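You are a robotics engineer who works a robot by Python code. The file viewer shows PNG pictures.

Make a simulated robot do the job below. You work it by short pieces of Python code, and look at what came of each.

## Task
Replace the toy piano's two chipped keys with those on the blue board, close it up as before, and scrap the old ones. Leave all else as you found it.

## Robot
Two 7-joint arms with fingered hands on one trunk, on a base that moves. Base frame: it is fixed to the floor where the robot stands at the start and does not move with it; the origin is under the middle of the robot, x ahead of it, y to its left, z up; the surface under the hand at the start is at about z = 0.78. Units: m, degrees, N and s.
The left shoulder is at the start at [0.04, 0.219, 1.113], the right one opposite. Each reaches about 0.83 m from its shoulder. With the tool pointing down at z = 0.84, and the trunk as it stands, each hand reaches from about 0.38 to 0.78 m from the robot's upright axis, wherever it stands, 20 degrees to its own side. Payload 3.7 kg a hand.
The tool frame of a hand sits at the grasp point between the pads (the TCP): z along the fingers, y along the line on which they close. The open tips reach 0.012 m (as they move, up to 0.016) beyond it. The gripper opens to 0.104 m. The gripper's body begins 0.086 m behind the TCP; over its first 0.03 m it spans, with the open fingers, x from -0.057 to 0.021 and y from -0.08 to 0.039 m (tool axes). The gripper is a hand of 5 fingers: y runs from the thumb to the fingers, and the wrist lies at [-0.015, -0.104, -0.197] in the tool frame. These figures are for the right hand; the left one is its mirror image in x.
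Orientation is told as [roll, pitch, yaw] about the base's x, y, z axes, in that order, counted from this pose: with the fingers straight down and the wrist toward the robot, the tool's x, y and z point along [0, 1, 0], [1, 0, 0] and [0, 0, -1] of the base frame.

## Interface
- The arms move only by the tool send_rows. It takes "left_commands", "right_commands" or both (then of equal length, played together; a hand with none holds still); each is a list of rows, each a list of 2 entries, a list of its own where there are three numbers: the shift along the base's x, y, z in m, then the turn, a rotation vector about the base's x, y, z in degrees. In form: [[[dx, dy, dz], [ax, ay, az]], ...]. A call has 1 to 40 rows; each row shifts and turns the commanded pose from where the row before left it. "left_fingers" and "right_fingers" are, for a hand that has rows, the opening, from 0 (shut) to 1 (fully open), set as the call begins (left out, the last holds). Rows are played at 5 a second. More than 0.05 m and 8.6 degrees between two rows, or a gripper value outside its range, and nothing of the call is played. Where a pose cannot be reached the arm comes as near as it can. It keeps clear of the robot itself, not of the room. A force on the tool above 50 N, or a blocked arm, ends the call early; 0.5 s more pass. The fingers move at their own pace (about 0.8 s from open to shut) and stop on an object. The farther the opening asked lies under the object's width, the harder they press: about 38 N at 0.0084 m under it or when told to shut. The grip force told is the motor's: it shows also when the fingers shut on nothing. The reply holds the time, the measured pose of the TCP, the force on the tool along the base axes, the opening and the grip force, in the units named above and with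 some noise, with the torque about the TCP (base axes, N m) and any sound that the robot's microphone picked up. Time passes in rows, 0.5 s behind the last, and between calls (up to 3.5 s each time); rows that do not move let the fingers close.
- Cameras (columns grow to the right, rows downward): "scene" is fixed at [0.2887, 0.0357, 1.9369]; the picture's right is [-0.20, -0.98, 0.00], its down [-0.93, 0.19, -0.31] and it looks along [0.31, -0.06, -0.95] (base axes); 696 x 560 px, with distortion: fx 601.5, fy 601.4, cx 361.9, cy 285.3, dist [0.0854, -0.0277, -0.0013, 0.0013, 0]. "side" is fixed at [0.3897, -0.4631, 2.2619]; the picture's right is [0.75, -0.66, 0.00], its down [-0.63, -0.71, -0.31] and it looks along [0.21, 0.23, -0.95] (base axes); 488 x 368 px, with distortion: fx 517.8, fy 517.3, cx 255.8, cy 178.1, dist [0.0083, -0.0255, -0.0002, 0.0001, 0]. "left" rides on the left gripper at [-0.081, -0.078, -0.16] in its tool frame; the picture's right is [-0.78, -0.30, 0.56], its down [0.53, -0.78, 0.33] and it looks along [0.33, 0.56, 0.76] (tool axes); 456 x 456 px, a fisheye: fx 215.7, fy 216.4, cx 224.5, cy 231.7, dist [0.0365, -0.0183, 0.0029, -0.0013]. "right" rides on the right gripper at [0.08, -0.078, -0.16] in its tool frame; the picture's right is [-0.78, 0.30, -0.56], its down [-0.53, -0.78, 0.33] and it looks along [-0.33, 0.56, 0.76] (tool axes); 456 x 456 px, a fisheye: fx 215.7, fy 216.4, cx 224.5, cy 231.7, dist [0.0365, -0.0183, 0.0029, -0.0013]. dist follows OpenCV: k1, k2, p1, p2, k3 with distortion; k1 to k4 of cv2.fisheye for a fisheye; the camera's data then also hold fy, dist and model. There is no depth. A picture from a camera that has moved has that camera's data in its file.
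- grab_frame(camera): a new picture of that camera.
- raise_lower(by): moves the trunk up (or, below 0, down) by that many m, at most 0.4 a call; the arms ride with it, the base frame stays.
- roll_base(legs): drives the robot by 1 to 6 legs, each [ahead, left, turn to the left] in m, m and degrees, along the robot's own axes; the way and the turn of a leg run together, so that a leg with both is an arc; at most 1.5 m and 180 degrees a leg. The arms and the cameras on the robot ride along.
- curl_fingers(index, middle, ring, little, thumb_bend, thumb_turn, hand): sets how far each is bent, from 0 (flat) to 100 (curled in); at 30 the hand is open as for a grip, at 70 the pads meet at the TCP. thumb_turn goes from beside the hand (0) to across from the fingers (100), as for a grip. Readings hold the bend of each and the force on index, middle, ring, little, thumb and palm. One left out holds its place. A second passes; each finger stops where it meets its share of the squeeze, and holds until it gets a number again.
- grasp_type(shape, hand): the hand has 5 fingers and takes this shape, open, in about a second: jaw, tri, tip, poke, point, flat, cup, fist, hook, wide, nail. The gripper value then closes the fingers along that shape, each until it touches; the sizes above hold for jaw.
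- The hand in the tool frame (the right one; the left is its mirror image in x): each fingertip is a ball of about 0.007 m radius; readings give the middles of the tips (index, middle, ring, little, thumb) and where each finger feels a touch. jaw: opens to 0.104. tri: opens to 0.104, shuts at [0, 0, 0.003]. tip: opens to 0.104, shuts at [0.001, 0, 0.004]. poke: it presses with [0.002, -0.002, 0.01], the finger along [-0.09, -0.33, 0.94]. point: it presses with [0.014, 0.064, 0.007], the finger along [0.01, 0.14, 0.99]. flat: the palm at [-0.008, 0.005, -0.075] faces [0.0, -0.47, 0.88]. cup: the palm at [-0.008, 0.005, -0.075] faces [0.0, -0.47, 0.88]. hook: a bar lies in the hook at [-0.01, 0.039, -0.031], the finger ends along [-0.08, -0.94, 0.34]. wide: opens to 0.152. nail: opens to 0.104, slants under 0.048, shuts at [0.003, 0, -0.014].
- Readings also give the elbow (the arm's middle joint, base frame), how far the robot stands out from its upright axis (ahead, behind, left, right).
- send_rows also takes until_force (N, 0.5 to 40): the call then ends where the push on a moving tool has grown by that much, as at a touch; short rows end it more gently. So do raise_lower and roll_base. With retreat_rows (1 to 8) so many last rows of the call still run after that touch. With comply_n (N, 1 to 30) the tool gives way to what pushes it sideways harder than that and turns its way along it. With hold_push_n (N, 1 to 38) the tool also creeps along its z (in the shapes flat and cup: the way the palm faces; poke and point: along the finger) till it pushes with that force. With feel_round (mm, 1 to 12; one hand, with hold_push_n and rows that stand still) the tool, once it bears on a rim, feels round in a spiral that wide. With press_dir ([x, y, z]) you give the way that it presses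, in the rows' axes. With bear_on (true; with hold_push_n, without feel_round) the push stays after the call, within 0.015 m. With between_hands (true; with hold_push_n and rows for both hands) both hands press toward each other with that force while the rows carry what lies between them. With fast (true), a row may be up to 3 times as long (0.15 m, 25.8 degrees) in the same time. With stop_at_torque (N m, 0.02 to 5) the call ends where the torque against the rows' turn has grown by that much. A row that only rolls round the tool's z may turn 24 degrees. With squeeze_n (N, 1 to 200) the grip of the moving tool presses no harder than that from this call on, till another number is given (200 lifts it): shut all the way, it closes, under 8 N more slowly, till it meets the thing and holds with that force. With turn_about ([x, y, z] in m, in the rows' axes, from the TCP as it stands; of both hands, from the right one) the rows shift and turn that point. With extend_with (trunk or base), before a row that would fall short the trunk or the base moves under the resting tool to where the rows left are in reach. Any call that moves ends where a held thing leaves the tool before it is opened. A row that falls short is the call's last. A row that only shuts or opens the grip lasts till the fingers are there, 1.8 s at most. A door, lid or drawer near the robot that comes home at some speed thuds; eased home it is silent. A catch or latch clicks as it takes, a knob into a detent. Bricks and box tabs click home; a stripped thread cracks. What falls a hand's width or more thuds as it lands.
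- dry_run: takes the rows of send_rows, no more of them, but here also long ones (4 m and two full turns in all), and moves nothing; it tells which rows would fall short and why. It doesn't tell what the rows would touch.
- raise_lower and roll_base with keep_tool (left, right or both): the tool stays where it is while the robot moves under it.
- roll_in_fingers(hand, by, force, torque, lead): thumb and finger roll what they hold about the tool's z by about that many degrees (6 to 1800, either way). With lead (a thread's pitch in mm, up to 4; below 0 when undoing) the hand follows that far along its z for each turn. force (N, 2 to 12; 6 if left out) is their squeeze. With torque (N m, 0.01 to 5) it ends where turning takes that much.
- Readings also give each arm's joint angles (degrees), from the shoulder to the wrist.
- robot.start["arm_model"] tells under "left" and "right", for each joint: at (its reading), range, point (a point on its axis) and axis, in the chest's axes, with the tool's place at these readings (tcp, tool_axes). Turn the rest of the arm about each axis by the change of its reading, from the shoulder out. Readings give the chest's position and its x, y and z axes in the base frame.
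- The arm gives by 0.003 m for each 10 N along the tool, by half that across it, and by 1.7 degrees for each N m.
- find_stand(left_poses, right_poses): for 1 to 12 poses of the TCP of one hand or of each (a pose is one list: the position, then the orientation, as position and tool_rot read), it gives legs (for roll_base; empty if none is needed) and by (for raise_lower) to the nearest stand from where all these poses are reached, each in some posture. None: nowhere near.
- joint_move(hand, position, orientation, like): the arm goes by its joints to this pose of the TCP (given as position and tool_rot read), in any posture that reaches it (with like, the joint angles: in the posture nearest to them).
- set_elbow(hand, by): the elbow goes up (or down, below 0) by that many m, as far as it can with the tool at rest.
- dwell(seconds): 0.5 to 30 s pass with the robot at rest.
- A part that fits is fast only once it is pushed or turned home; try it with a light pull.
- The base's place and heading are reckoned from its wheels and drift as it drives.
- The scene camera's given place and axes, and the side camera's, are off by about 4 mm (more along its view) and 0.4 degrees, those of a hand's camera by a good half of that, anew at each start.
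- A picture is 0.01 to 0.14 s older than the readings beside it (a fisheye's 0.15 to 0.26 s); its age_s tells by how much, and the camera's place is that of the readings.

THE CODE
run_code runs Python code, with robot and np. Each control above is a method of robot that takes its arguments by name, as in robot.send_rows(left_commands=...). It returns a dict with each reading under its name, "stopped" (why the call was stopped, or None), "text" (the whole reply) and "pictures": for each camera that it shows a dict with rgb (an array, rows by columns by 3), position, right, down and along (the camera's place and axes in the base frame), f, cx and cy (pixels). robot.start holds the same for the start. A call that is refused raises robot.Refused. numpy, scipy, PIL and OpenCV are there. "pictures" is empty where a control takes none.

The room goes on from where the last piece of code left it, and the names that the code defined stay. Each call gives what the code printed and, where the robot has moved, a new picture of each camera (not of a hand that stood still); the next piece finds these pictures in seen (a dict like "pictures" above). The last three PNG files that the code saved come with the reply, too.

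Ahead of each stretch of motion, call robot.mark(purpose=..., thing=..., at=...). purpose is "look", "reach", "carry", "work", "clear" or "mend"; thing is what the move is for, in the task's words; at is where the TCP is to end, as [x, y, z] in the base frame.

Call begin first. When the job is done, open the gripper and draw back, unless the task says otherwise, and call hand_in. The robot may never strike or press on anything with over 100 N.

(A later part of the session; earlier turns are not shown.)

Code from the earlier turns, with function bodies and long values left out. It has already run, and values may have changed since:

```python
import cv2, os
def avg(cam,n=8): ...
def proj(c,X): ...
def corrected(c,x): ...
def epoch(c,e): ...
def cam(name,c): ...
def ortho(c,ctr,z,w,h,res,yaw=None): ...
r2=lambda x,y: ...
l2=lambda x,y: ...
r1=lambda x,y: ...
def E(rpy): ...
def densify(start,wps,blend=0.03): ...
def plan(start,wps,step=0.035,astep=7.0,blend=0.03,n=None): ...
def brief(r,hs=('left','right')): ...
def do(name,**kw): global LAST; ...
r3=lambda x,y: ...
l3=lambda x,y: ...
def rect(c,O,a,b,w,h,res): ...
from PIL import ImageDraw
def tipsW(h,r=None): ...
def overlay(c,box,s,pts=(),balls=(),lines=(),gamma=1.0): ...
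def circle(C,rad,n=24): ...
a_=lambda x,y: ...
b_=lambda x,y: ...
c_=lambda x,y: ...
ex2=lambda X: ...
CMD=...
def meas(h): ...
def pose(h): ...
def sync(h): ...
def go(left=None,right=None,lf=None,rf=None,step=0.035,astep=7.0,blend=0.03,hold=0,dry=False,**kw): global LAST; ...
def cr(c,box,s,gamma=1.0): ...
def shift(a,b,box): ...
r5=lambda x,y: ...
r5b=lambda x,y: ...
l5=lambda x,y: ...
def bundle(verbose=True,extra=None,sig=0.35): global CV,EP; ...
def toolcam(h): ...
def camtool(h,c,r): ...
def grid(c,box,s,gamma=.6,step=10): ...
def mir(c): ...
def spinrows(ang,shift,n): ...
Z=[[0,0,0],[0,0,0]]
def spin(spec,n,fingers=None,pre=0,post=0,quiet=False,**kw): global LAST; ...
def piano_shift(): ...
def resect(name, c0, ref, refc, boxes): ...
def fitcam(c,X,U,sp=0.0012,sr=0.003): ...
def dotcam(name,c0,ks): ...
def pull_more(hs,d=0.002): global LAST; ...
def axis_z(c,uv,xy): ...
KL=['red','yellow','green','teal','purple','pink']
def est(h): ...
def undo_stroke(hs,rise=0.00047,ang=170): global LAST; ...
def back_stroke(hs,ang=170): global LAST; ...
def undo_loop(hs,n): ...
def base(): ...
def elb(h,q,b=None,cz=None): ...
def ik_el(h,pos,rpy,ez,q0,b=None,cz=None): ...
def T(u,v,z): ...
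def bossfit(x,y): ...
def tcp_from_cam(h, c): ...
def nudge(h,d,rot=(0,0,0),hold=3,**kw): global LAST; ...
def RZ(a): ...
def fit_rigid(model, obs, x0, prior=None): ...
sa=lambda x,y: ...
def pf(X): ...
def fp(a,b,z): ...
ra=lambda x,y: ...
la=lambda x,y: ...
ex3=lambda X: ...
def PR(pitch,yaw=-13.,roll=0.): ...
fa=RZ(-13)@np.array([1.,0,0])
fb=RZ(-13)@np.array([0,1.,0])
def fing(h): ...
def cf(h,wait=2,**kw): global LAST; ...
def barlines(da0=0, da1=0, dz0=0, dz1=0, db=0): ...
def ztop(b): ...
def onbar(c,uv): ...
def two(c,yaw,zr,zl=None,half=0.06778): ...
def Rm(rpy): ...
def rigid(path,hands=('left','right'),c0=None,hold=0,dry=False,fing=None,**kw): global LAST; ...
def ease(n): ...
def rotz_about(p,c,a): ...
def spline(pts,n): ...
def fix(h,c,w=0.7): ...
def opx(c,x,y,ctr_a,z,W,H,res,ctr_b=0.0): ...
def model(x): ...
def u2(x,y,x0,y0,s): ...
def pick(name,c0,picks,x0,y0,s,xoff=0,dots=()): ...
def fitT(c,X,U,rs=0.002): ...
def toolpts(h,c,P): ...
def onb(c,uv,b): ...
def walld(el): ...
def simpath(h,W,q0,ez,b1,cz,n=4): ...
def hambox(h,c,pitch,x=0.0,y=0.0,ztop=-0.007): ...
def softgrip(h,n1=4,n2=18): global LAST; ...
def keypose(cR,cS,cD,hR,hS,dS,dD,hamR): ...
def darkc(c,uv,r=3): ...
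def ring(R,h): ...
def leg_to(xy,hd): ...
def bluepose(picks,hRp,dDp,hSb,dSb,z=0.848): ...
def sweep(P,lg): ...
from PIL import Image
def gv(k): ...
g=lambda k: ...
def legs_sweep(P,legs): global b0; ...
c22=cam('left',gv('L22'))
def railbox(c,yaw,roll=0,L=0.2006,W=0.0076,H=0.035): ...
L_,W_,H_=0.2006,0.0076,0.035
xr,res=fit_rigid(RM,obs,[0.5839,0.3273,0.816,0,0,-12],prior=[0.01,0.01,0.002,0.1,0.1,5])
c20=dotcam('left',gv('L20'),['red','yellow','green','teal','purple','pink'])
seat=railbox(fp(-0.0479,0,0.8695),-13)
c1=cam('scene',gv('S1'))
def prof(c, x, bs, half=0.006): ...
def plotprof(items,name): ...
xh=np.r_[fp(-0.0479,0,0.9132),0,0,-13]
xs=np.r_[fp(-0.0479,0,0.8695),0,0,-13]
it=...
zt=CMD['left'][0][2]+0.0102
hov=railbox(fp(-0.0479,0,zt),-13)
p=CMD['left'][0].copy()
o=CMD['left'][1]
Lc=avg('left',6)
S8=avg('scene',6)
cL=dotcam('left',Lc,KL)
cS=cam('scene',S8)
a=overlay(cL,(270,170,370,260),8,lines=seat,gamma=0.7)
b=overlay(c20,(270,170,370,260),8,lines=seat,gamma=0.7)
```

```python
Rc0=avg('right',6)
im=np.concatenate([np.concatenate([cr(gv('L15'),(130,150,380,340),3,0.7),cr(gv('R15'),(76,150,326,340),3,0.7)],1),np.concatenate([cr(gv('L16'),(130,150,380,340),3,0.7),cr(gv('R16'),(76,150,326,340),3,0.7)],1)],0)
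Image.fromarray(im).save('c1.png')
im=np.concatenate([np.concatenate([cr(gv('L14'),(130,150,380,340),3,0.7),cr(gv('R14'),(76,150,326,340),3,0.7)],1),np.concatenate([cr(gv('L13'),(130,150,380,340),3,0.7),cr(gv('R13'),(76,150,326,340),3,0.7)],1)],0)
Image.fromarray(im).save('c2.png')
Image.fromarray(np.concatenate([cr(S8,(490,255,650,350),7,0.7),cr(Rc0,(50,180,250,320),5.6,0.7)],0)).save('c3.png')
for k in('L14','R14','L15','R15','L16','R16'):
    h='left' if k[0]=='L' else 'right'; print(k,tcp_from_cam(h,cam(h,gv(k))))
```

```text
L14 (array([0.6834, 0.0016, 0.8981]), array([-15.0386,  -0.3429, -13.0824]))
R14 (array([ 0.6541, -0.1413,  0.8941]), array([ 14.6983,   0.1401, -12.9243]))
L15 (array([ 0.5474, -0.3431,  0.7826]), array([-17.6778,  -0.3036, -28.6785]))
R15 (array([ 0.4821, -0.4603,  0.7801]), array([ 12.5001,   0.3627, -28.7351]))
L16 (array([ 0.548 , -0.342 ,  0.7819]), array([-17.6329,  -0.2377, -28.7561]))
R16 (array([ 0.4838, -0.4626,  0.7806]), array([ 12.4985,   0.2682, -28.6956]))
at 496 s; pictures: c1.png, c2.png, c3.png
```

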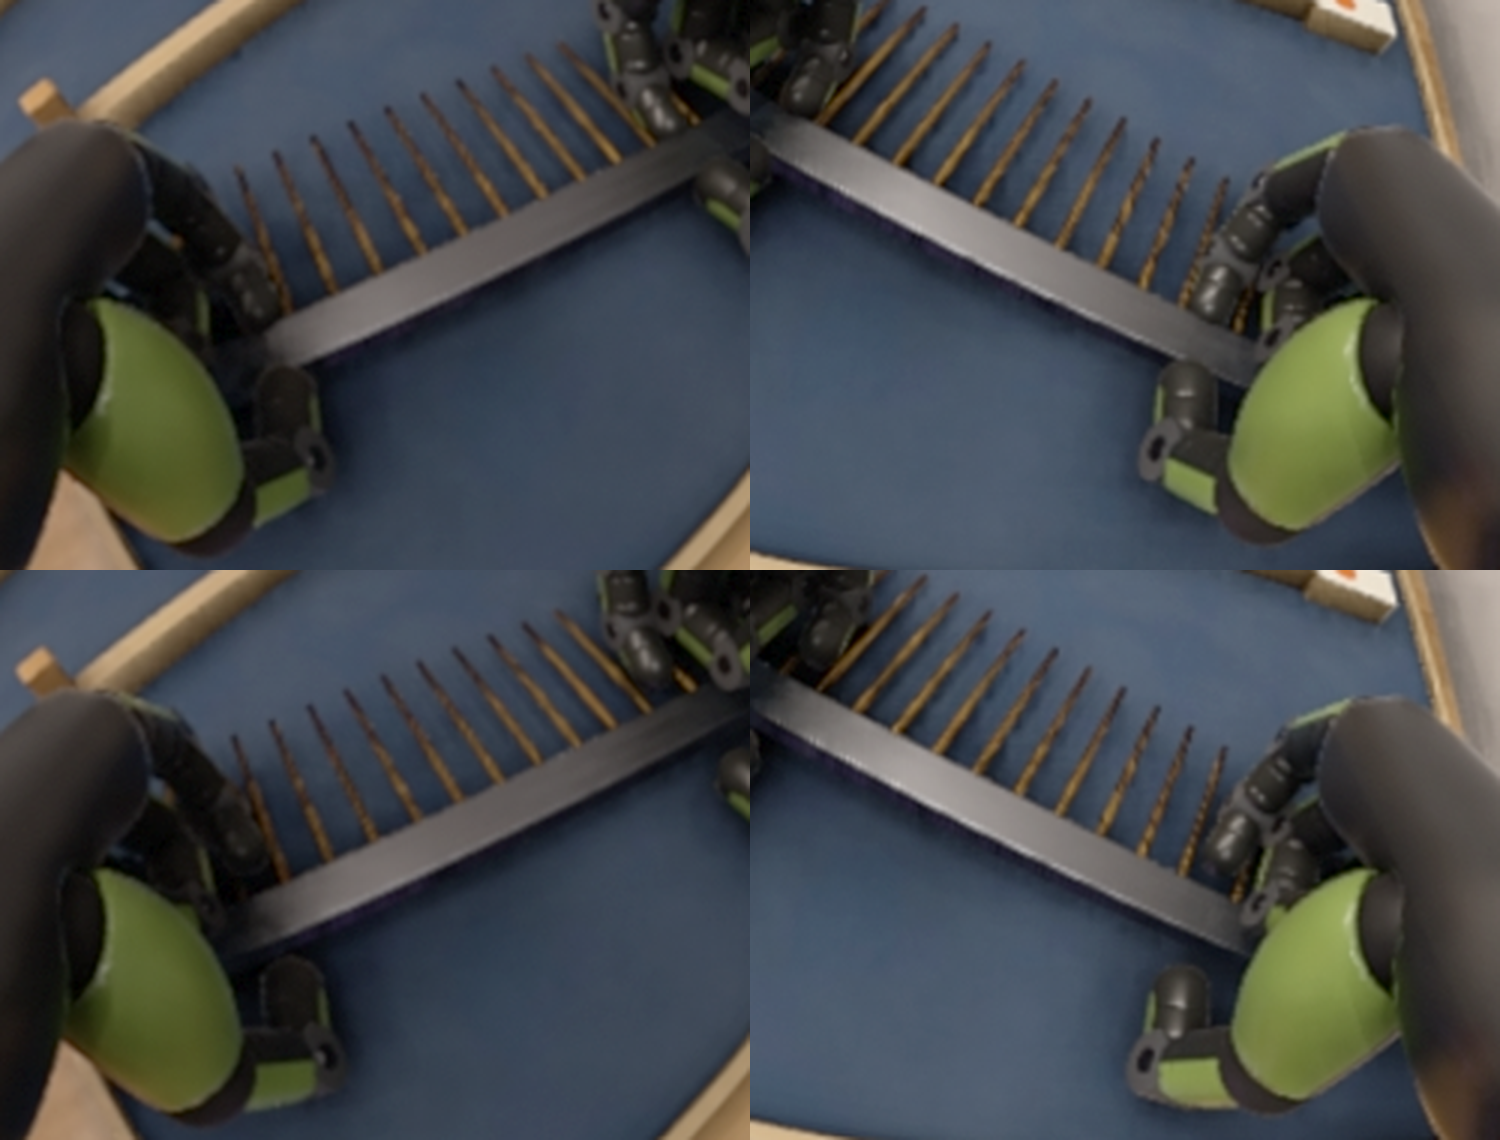

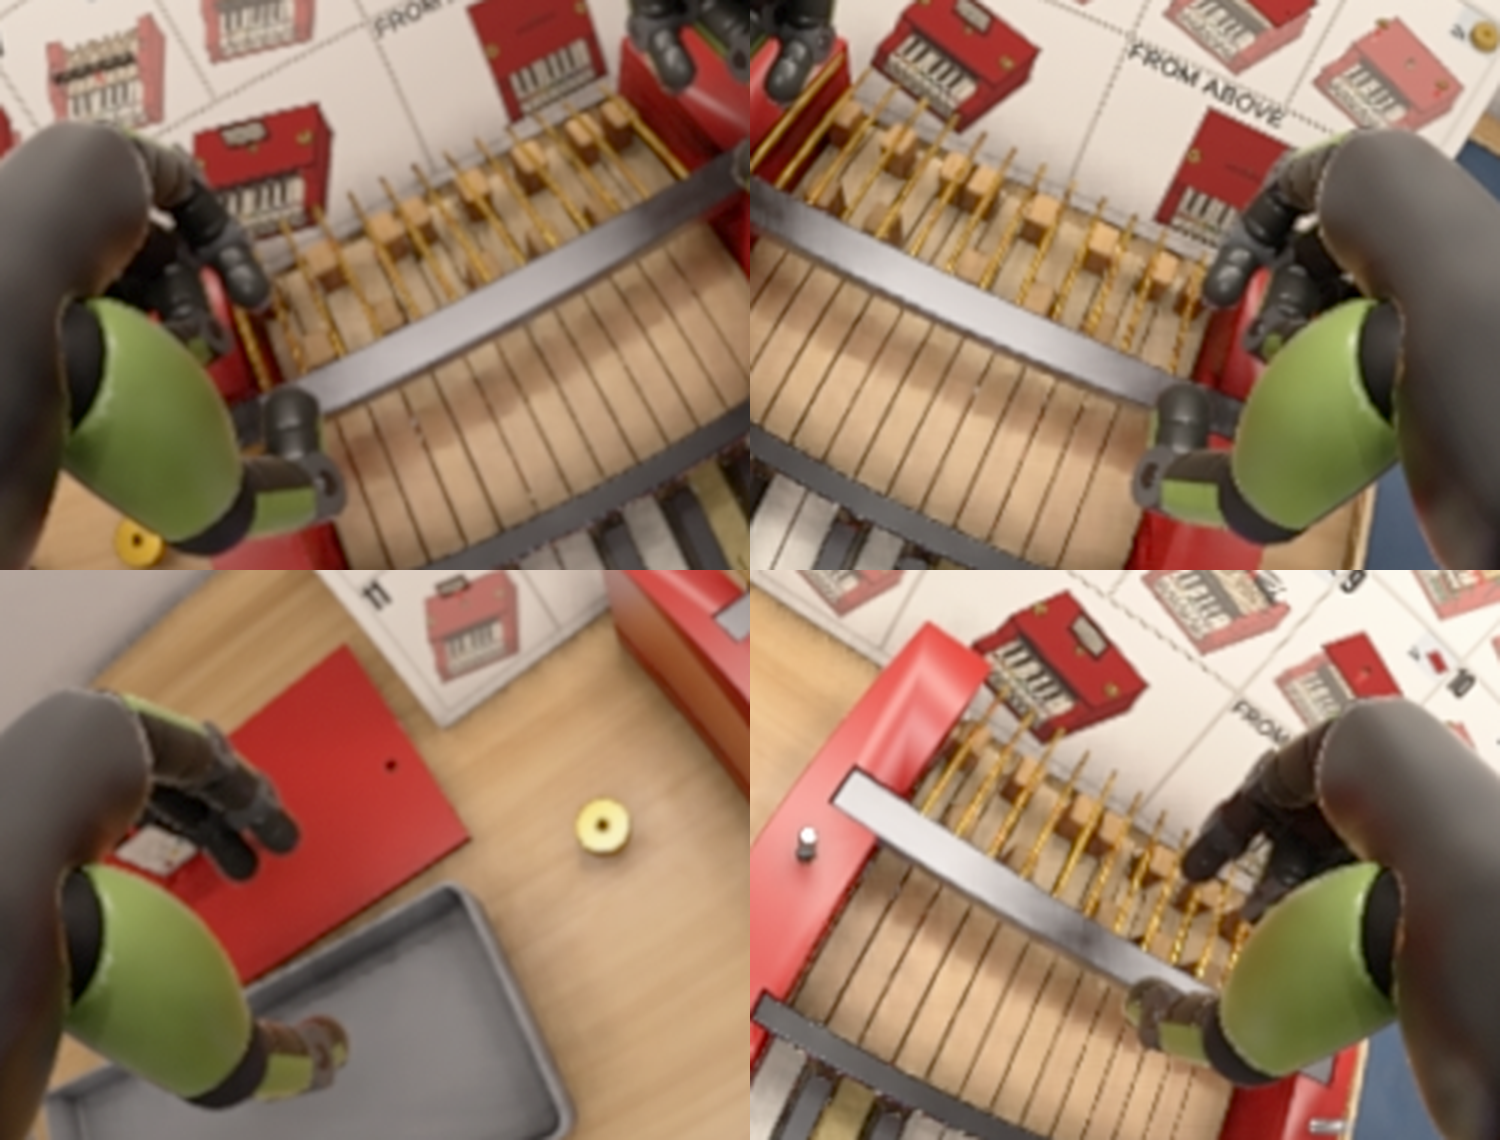

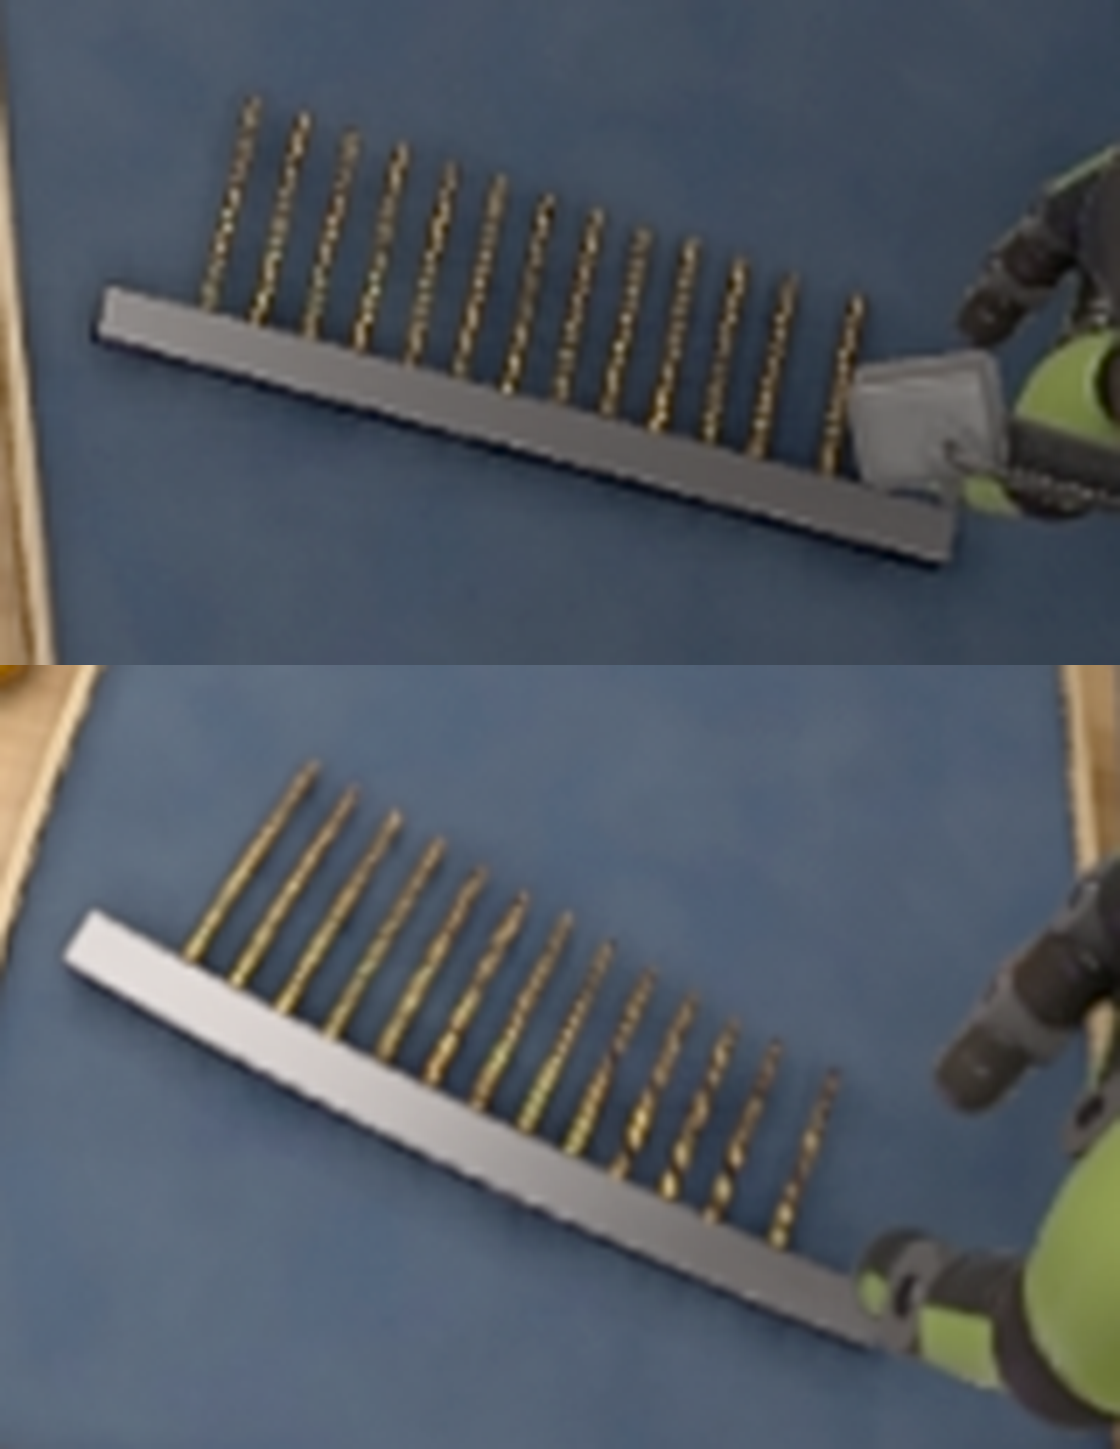

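```python
p=CMD['left'][0].copy(); o=CMD['left'][1].copy()
robot.mark(purpose='clear',thing='key rail',at=[float(p[0]),float(p[1])-0.02,0.925])
do('send_rows',left_commands=[Z]*2,left_fingers=0.25)
go(left=[(p+[0,0,0.03],o),(p+[-0.003,-0.02,0.068],[-3,0,-14])],step=0.025)
BL=np.array([0.5478,-0.3428,0.7825]); BR=np.array([0.4828,-0.4622,0.7807]); oL=[-17.7,0,-28.4]; oR=[12.3,0,-28.4]
robot.mark(purpose='reach',thing='tine bar',at=[float(x) for x in BL])
do('grasp_type',shape='nail',hand='left'); do('grasp_type',shape='nail',hand='right')
CMD['right']=[np.array([0.4745,-0.4595,0.9223]),np.array([6.4,0.1,-31.9])]
WL=[(np.array([0.568,-0.24,0.926]),[-15,0,-24]),(BL+[0.002,0.012,0.07],oL),(BL+[0,0,0.018],oL)]
WR=[(BR+[0,0,0.07],oR),(BR+[0,0,0.018],oR)]
go(left=WL,right=WR,dry=True)
```

```text
t 497.5 stopped: None
  left [0.5944, -0.0571, 0.8575] [0.2, 0.3, -11.9] F [-0.4, 0.2, -0.1] T [-0.03, 0.03, 0.01] gap 0.0277 grip 0.1 ff [0.0, 0.0, 0.0, 0.0, 0.1, 0.1]
    q [74.1, 32.3, -85.4, 120.9, 39.5, -93.8, 89.0] elbow(tab) [0.473 0.38  1.045] chest z 1.118
  >> left_mean force: [0.23, -0.15, 0.15]
  >> right_mean force: [0.04, 0.1, -0.03]
  >> left joints allow a turn about the tool's z of: [240.0, -90.0]
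t 499.0 stopped: None
  left [0.5926, -0.0774, 0.926] [-3.1, 0.2, -14.1] F [0.3, -0.3, 0.6] T [-0.01, -0.02, 0.01] gap 0.0277 grip 0.0 ff [0.0, 0.0, 0.0, 0.1, 0.0, 0.1]
    q [80.1, 30.3, -77.0, 121.2, 49.5, -97.3, 86.0] elbow(tab) [0.481 0.371 1.067] chest z 1.1118
  >> left joints allow a turn about the tool's z of: [240.0, -120.0]
    left meas-cmd mm [-0.1 -1.4 -0.2] [-0.1  0.2 -0.1]
t 499.9 stopped: None
  left [0.5926, -0.0775, 0.9259] [-3.1, 0.2, -14.0] F [0.8, 0.5, -0.8] T [-0.03, 0.0, 0.0] gap 0.0958 grip 0.1 ff [0.0, 0.1, 0.0, 0.1, 0.0, 0.1]
    q [80.1, 30.3, -77.0, 121.2, 49.4, -97.3, 86.0] elbow(tab) [0.481 0.371 1.067] chest z 1.1118
t 500.8 stopped: None
  right [0.4758, -0.4613, 0.9226] [6.4, 0.1, -31.9] F [0.0, 0.6, 0.7] T [-0.02, -0.01, -0.03] gap 0.0899 grip 0.1 ff [0.0, 0.0, 0.0, 0.0, 0.0, 0.0]
    q [20.8, 54.7, -0.1, 124.7, 47.5, -97.1, 44.2] elbow(tab) [ 0.241 -0.46   0.947] chest z 1.1118
12 rows every row is in reach
left fingertips at the last pose, as now bent (base frame): [[0.598, -0.371, 0.799], [0.554, -0.321, 0.843], [0.56, -0.304, 0.846], [0.564, -0.292, 0.849], [0.494, -0.315, 0.799]]
right fingertips at the last pose, as now bent (base frame): [[0.535, -0.49, 0.798], [0.471, -0.476, 0.844], [0.46, -0.491, 0.848], [0.453, -0.501, 0.853], [0.432, -0.434, 0.799]]
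at 501 s; pictures: scene, right, left, side
```

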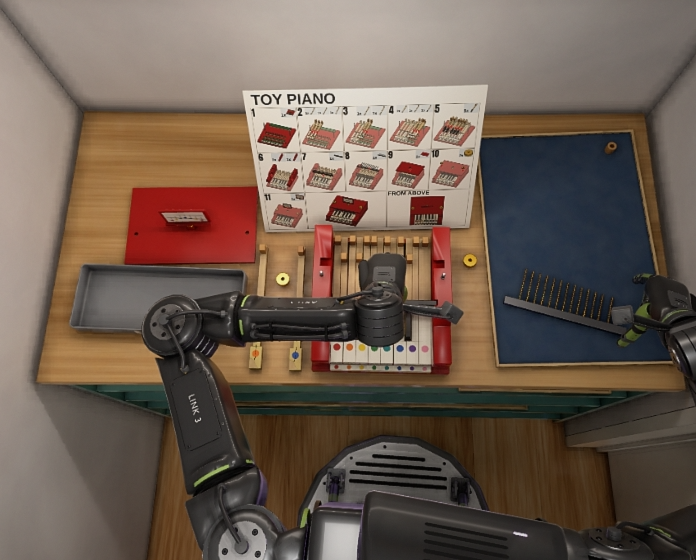

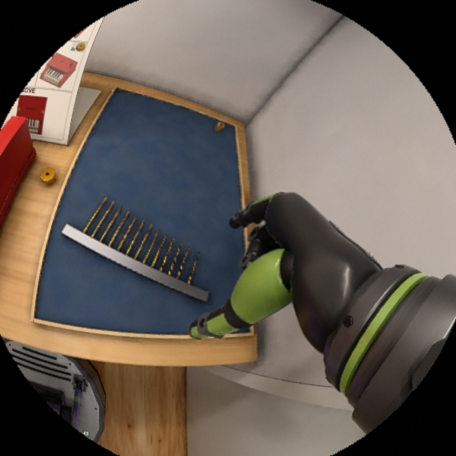

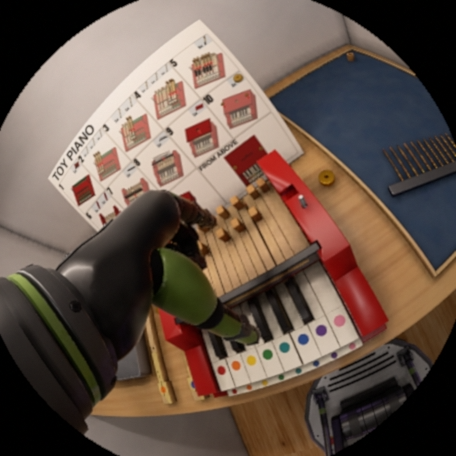

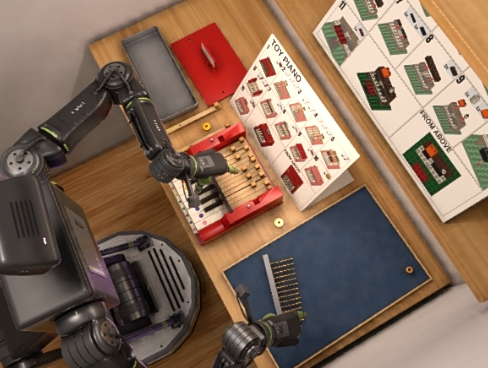

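```python
go(left=WL,right=WR,lf=0.25,rf=0.25,step=0.028,hold=3)
Lc=avg('left',5); Rc0=avg('right',5)
def hp(im):
    g_=im.astype(np.float32); g_=np.log(g_+12); return cv2.GaussianBlur(g_,(0,0),1.2)-cv2.GaussianBlur(g_,(0,0),9)
BARC=np.array([0.5155,-0.4045,0.800]); BYAW=-28.4
def align(cref,c,ctr,z,w,h,yaw,res=0.0004,sr=0.002,mask=None):
    A=hp(ortho(cref,ctr,z,w,h,res,yaw)[0]); m=np.ones(A.shape[:2],bool) if mask is None else mask
    def f(x):
        B=hp(ortho(corrected(c,x),ctr,z,w,h,res,yaw)[0]); a=A[m]; b=B[m]; k=(a*b).sum()/(b*b).sum()
        return np.r_[((a/np.std(a)-b/np.std(b))[::3]).ravel()*0.05,x[:3]/sr,x[3:]/0.01]
    return f
cl16=cam('left',gv('L16')); cr16=cam('right',gv('R16')); cL=cam('left',Lc); cR=cam('right',Rc0); cS=cam('scene',gv('S6'))
ims=[ortho(c,BARC+Rm([0,0,BYAW]).apply([0.02,0,0]),0.797,0.26,0.09,0.0002,BYAW)[0] for c in(cl16,cL,cr16,cR)]
ims=[(255*(i/255.)**0.7).astype(np.uint8) for i in ims]
Image.fromarray(np.concatenate(ims,0)).save('c1.png')
print(tcp_from_cam('left',cL),tcp_from_cam('right',cR))
```

```text
t 507.0 stopped: None
  left [0.5461, -0.3428, 0.8006] [-17.6, 0.2, -28.3] F [0.4, -0.3, 0.3] T [-0.02, 0.01, 0.02] gap 0.0268 grip 0.0 ff [0.1, 0.1, 0.1, 0.1, 0.0, 0.0]
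    q [69.9, -5.8, -89.7, 76.6, 37.0, -62.4, 85.0] elbow(tab) [0.485 0.173 1.004] chest z 1.1126
  right [0.4838, -0.4641, 0.7988] [12.3, 0.3, -28.6] F [0.2, -0.8, -0.1] T [-0.01, -0.01, -0.01] gap 0.026 grip 0.0 ff [0.1, 0.1, 0.1, 0.1, 0.0, 0.0]
    q [1.2, 46.9, 3.3, 116.5, 41.5, -73.9, 34.8] elbow(tab) [ 0.183 -0.429  0.894] chest z 1.1126
  >> left_mean force: [-0.08, 0.12, -0.18]
  >> right_mean force: [-0.2, -0.1, 0.07]
  >> left joints allow a turn about the tool's z of: [40.0, -50.0]
  >> right joints allow a turn about the tool's z of: [60.0, -200.0]
    left meas-cmd mm [-1.7  0.   0.1] [0.1 0.2 0.1]
    right meas-cmd mm [ 1.  -1.9  0.1] [ 0.   0.3 -0.2]
(array([ 0.5457, -0.3427,  0.7993]), array([-17.6662,   0.1676, -28.3055])) (array([ 0.4851, -0.4616,  0.7998]), array([ 12.2691,   0.2257, -28.5373]))
at 507 s; pictures: scene, right, left, side, c1.png
```

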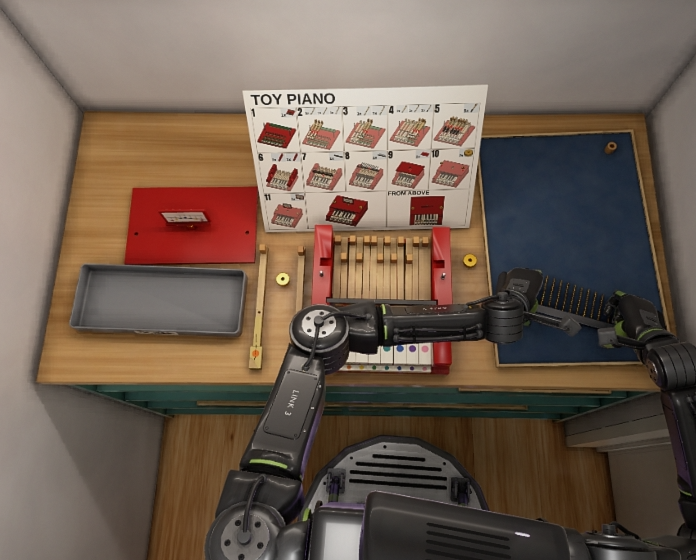

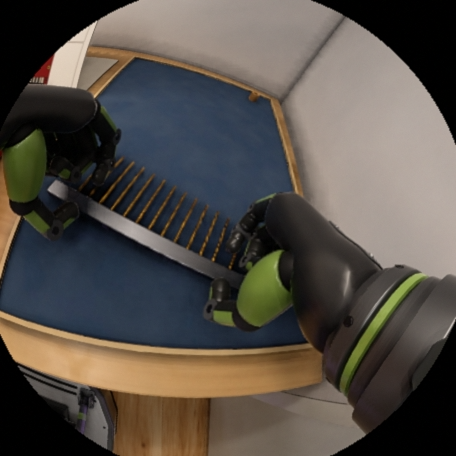

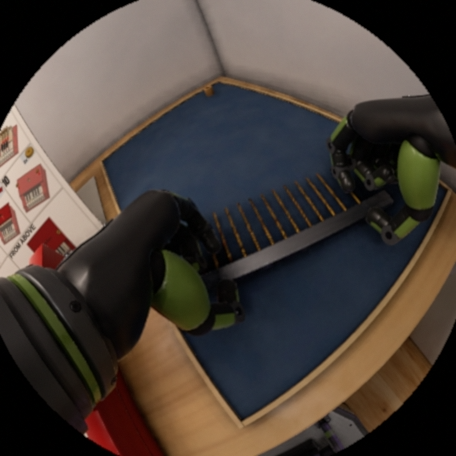

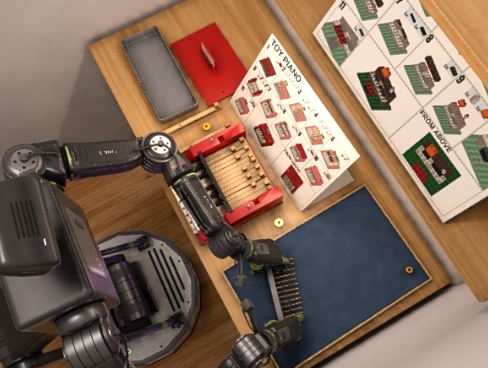

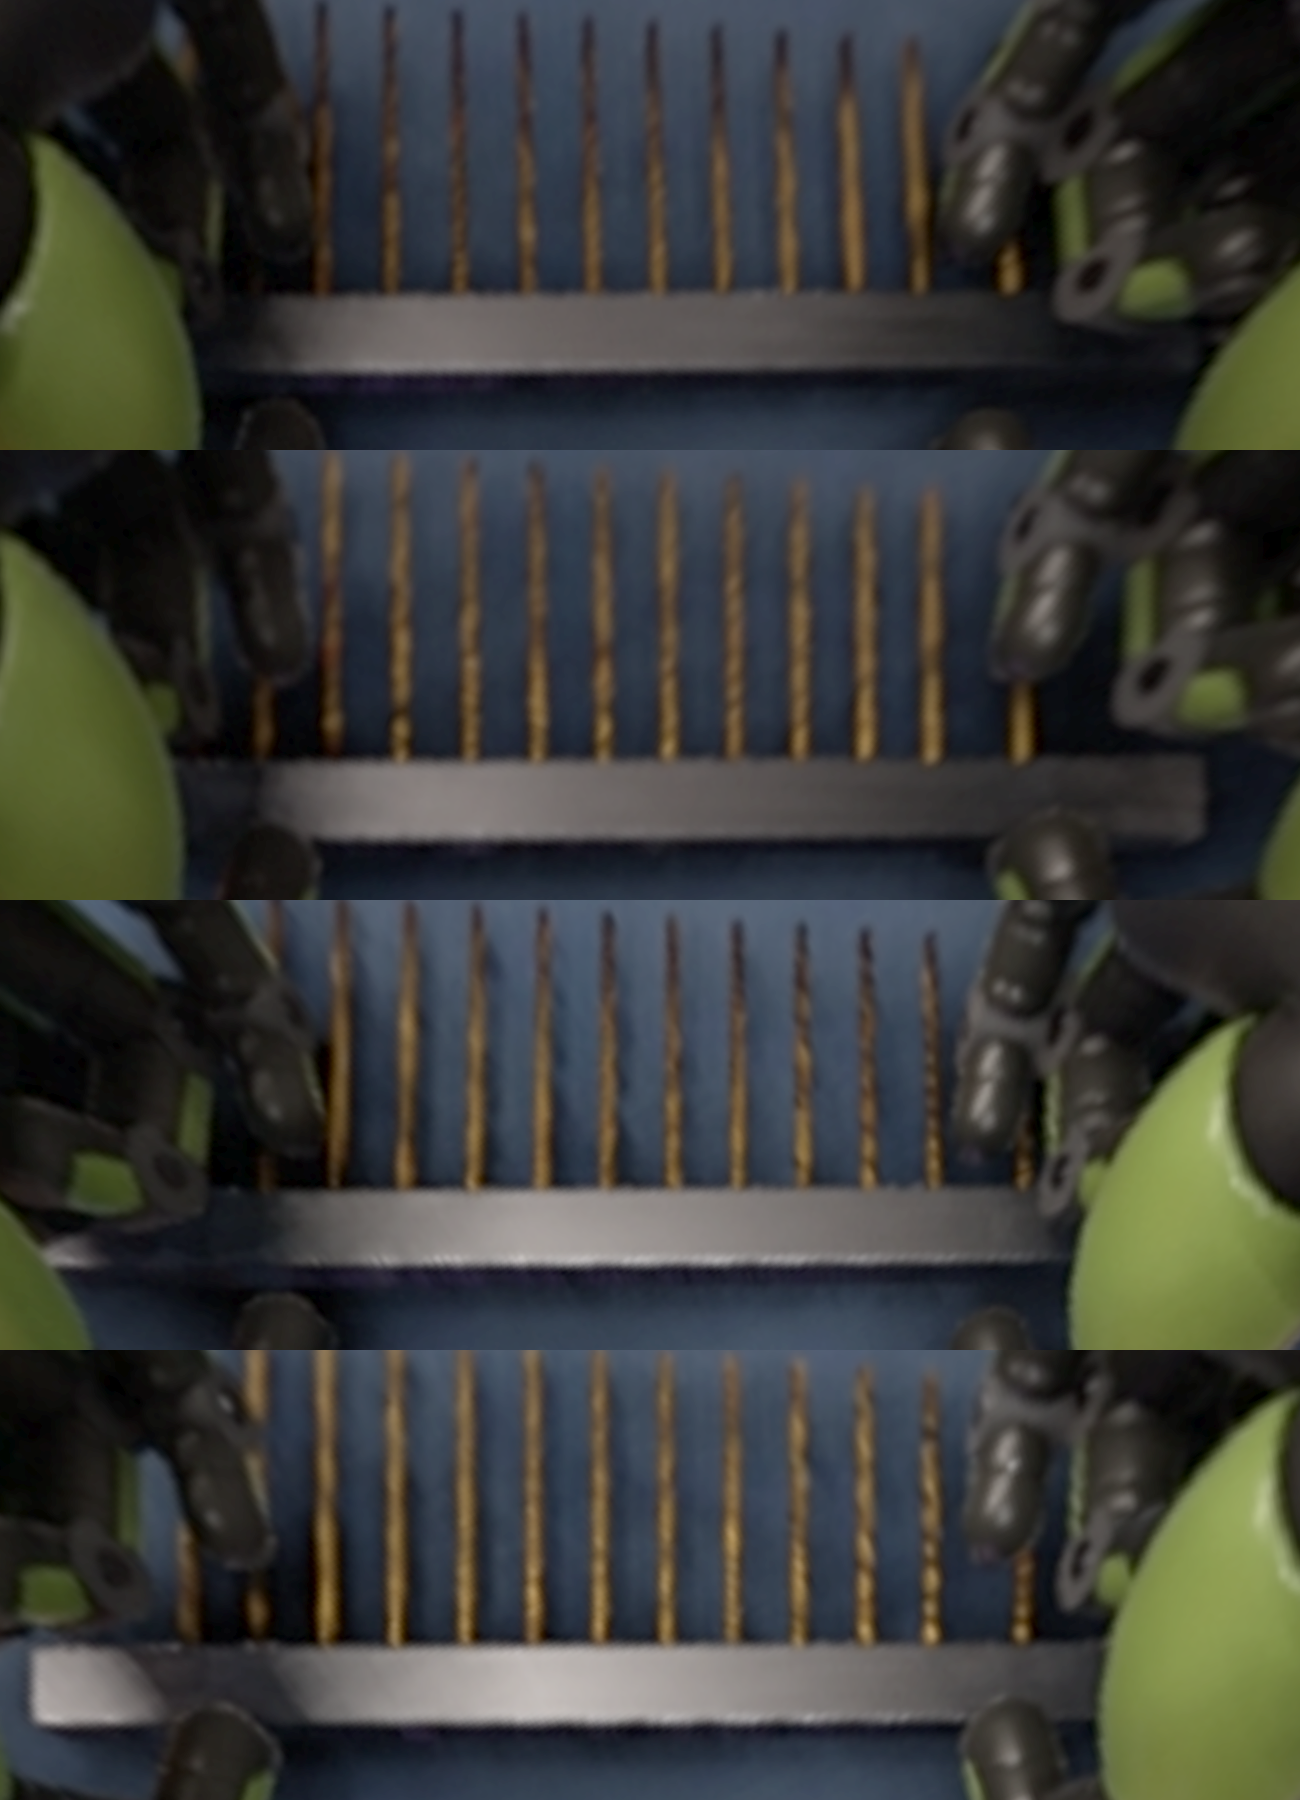

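```python
TB=np.array([0.0865-0.01366*i for i in range(12)]+[-0.0825])
def barfit(h,c,ctr,yaw,ztop,idx,arange=(0.011,0.022),verbose=False):
    """TCP of this hand in the bar's frame (a,b,z from top centre), from tines and bar edges"""
    ctr=np.array(ctr,float).copy(); ctr[2]=ztop; yaw=float(yaw); cp=np.array(c['position'])
    for it in range(4):
        R=Rm([0,0,yaw]); 
        def samp(A,B,z):
            aa,bb=np.meshgrid(A,B,indexing='ij'); P=R.apply(np.c_[aa.ravel(),bb.ravel(),np.full(aa.size,z)])+ctr
            uv=proj(c,P).reshape(len(A),len(B),2).astype(np.float32); return cv2.remap(c['rgb'].astype(np.float32),uv[...,0],uv[...,1],cv2.INTER_CUBIC)
        db=[]
        for i in idx:
            B=TB[i]+np.arange(-0.005,0.0051,0.0002); im=samp(np.linspace(*arange,12),B,-0.005).mean(0); y=im[:,0]-im[:,2]; y=np.clip(y-(y.min()+0.4*(y.max()-y.min())),0,None); db.append((y*B).sum()/y.sum()-TB[i])
        k,d0=np.polyfit(TB[idx],db,1); resid=np.array(db)-(k*TB[idx]+d0)
        ea=[];eb=[]
        for i in idx[:-1]:
            bm=(TB[i]+TB[i+1])/2; A=np.arange(-0.014,0.0141,0.0002); im=samp(A,bm+np.linspace(-0.003,0.003,7),0).mean(1)[:,0]; gq=np.gradient(cv2.GaussianBlur(im[:,None],(0,0),2)[:,0])
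            def pk(s,m):
                y=np.clip(s*gq*m,0,None); y=np.clip(y-0.5*y.max(),0,None); return (y*A).sum()/y.sum()
            ea.append([pk(1,A<-0.002),pk(-1,A>0.002)]); eb.append(bm)
        ea=np.array(ea); ka,a0=np.polyfit(eb,ea.mean(1),1)
        ctr=ctr+R.apply([a0,d0,0]); yaw-=np.degrees(ka)
        ctr=cp+(ctr-cp)/(1+k)
    p,o=tcp_from_cam(h,c); q=Rm([0,0,yaw]).inv().apply(p-ctr)
    if verbose: print(h,'bar',np.round(ctr,4),round(yaw,2),'TCP in bar mm',np.round(q*1e3,1),'width',round((ea[:,1]-ea[:,0]).mean()*1e3,1),'res',np.round(resid*1e3,1))
    return q,ctr,yaw
iL=list(range(2,12)); iR=list(range(2,12))
qL16=barfit('left',cl16,BARC,BYAW,0.800,iL,verbose=True); qL=barfit('left',cL,BARC,BYAW,0.800,iL,verbose=True)
qR16=barfit('right',cr16,BARC,BYAW,0.800,iR,verbose=True); qR=barfit('right',cR,BARC,BYAW,0.800,iR,verbose=True)
qL15=barfit('left',cam('left',gv('L15')),BARC,BYAW,0.800,iL,verbose=True); qR15=barfit('right',cam('right',gv('R15')),BARC,BYAW,0.800,iR,verbose=True)
```

```text
left bar [ 0.5069 -0.3937  0.8207] -26.68 TCP in bar mm [ 13.5  64.6 -38.9] width 14.1 res [-2.  -0.6  1.   2.7  4.5 -4.1 -2.4 -0.2  1.7 -0.5]
left bar [ 0.5133 -0.3987  0.7968] -27.86 TCP in bar mm [ 2.5 64.6  2.4] width 15.7 res [ 0.8  0.3 -0.3 -0.6 -0.4 -0.3 -0.1  0.1  0.3  0.3]
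right bar [ 0.5177 -0.3997  0.7968] -28.11 TCP in bar mm [ -0.3 -71.5 -16.2] width 15.0 res [ 0.8  0.3 -0.4 -0.7 -0.5 -0.3 -0.1  0.1  0.3  0.4]
right bar [ 0.5164 -0.3978  0.7985] -28.24 TCP in bar mm [  2.6 -71.    1.4] width 15.1 res [ 0.7  0.3 -0.3 -0.6 -0.4 -0.2 -0.1  0.   0.2  0.4]
left bar [ 0.5153 -0.3997  0.7973] -27.86 TCP in bar mm [  2.   65.  -14.7] width 15.4 res [ 1.1  0.  -0.5 -0.6 -0.5 -0.2  0.   0.2  0.5  0.1]
right bar [ 0.515  -0.3974  0.7969] -28.08 TCP in bar mm [  0.6 -70.9 -16.8] width 14.9 res [ 0.7  0.1 -0.4 -0.6 -0.3 -0.1  0.   0.2  0.5 -0.2]
at 507 s; pictures: none, as the robot has not moved
```

```python
RB=Rm([0,0,-28.1])
pl=CMD['left'][0]+RB.apply([-0.0007,0.0004,0]); pr=CMD['right'][0]+RB.apply([-0.0018,0.0001,0])
go(left=[(pl+[0,0,-0.005],oL),(pl+[0,0,-0.0172],oL)],right=[(pr+[0,0,-0.005],oR),(pr+[0,0,-0.0180],oR)],step=0.004,blend=0.002,hold=3,until_force=4)
Lc=avg('left',5); Rc0=avg('right',5); cL=cam('left',Lc); cR=cam('right',Rc0)
B0=np.array([0.5155,-0.3985,0.8])
barfit('left',cl16,B0+[0.001,0.002,0],BYAW,0.797,iL,verbose=True)
qL=barfit('left',cL,B0,BYAW,0.797,iL,verbose=True); qR=barfit('right',cR,B0,BYAW,0.797,iR,verbose=True)
im=np.concatenate([np.concatenate([cr(Lc,(170,200,270,320),7,0.6),cr(Rc0,(186,200,286,320),7,0.6)],1),np.concatenate([cr(gv('L16'),(170,200,270,320),7,0.6),cr(gv('R16'),(186,200,286,320),7,0.6)],1)],0)
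Image.fromarray(im).save('c1.png')
```

```text
t 509.2 stopped: None
  left [0.5462, -0.3428, 0.784] [-17.6, 0.1, -28.3] F [-0.6, -1.1, 1.3] T [-0.01, 0.01, -0.01] gap 0.0264 grip 0.1 ff [1.1, 0.0, 0.0, 0.0, 0.0, 0.0]
    q [68.1, -6.0, -90.5, 75.3, 35.3, -60.9, 85.2] elbow(tab) [0.483 0.173 0.997] chest z 1.1126
  right [0.4819, -0.4623, 0.7806] [12.3, 0.3, -28.6] F [-0.1, -0.2, -0.2] T [0.02, -0.02, 0.0] gap 0.026 grip 0.1 ff [0.1, 0.1, 0.1, 0.1, 0.0, 0.0]
    q [-0.6, 45.7, 2.8, 115.4, 39.9, -71.3, 34.1] elbow(tab) [ 0.176 -0.424  0.89 ] chest z 1.1126
  >> left_mean force: [-0.26, -0.92, 0.96]
  >> left_touch: [[0.0039, 0.0199, -0.0114], -, -, -, -]
  >> right_mean force: [-0.29, 0.05, 0.0]
  >> left joints allow a turn about the tool's z of: [40.0, -40.0]
  >> right joints allow a turn about the tool's z of: [60.0, -200.0]
    left meas-cmd mm [-1.2 -0.7  0.7] [0.1 0.1 0.1]
    right meas-cmd mm [ 0.6 -1.  -0.1] [ 0.   0.3 -0.2]
left bar [ 0.5173 -0.3984  0.7968] -27.93 TCP in bar mm [  0.7  64.2 -15. ] width 15.3 res [ 0.8  0.2 -0.3 -0.6 -0.4 -0.2 -0.   0.1  0.3  0.2]
left bar [ 0.5158 -0.3985  0.7962] -28.19 TCP in bar mm [  0.6  64.5 -13.7] width 15.3 res [ 0.8  0.3 -0.4 -0.6 -0.4 -0.2 -0.1  0.1  0.2  0.4]
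right bar [ 0.5157 -0.3997  0.798 ] -28.23 TCP in bar mm [ -0.6 -69.7 -15.9] width 15.0 res [ 0.8  0.2 -0.4 -0.5 -0.5 -0.3 -0.2  0.1  0.3  0.4]
at 509 s; pictures: scene, right, left, side, c1.png
```

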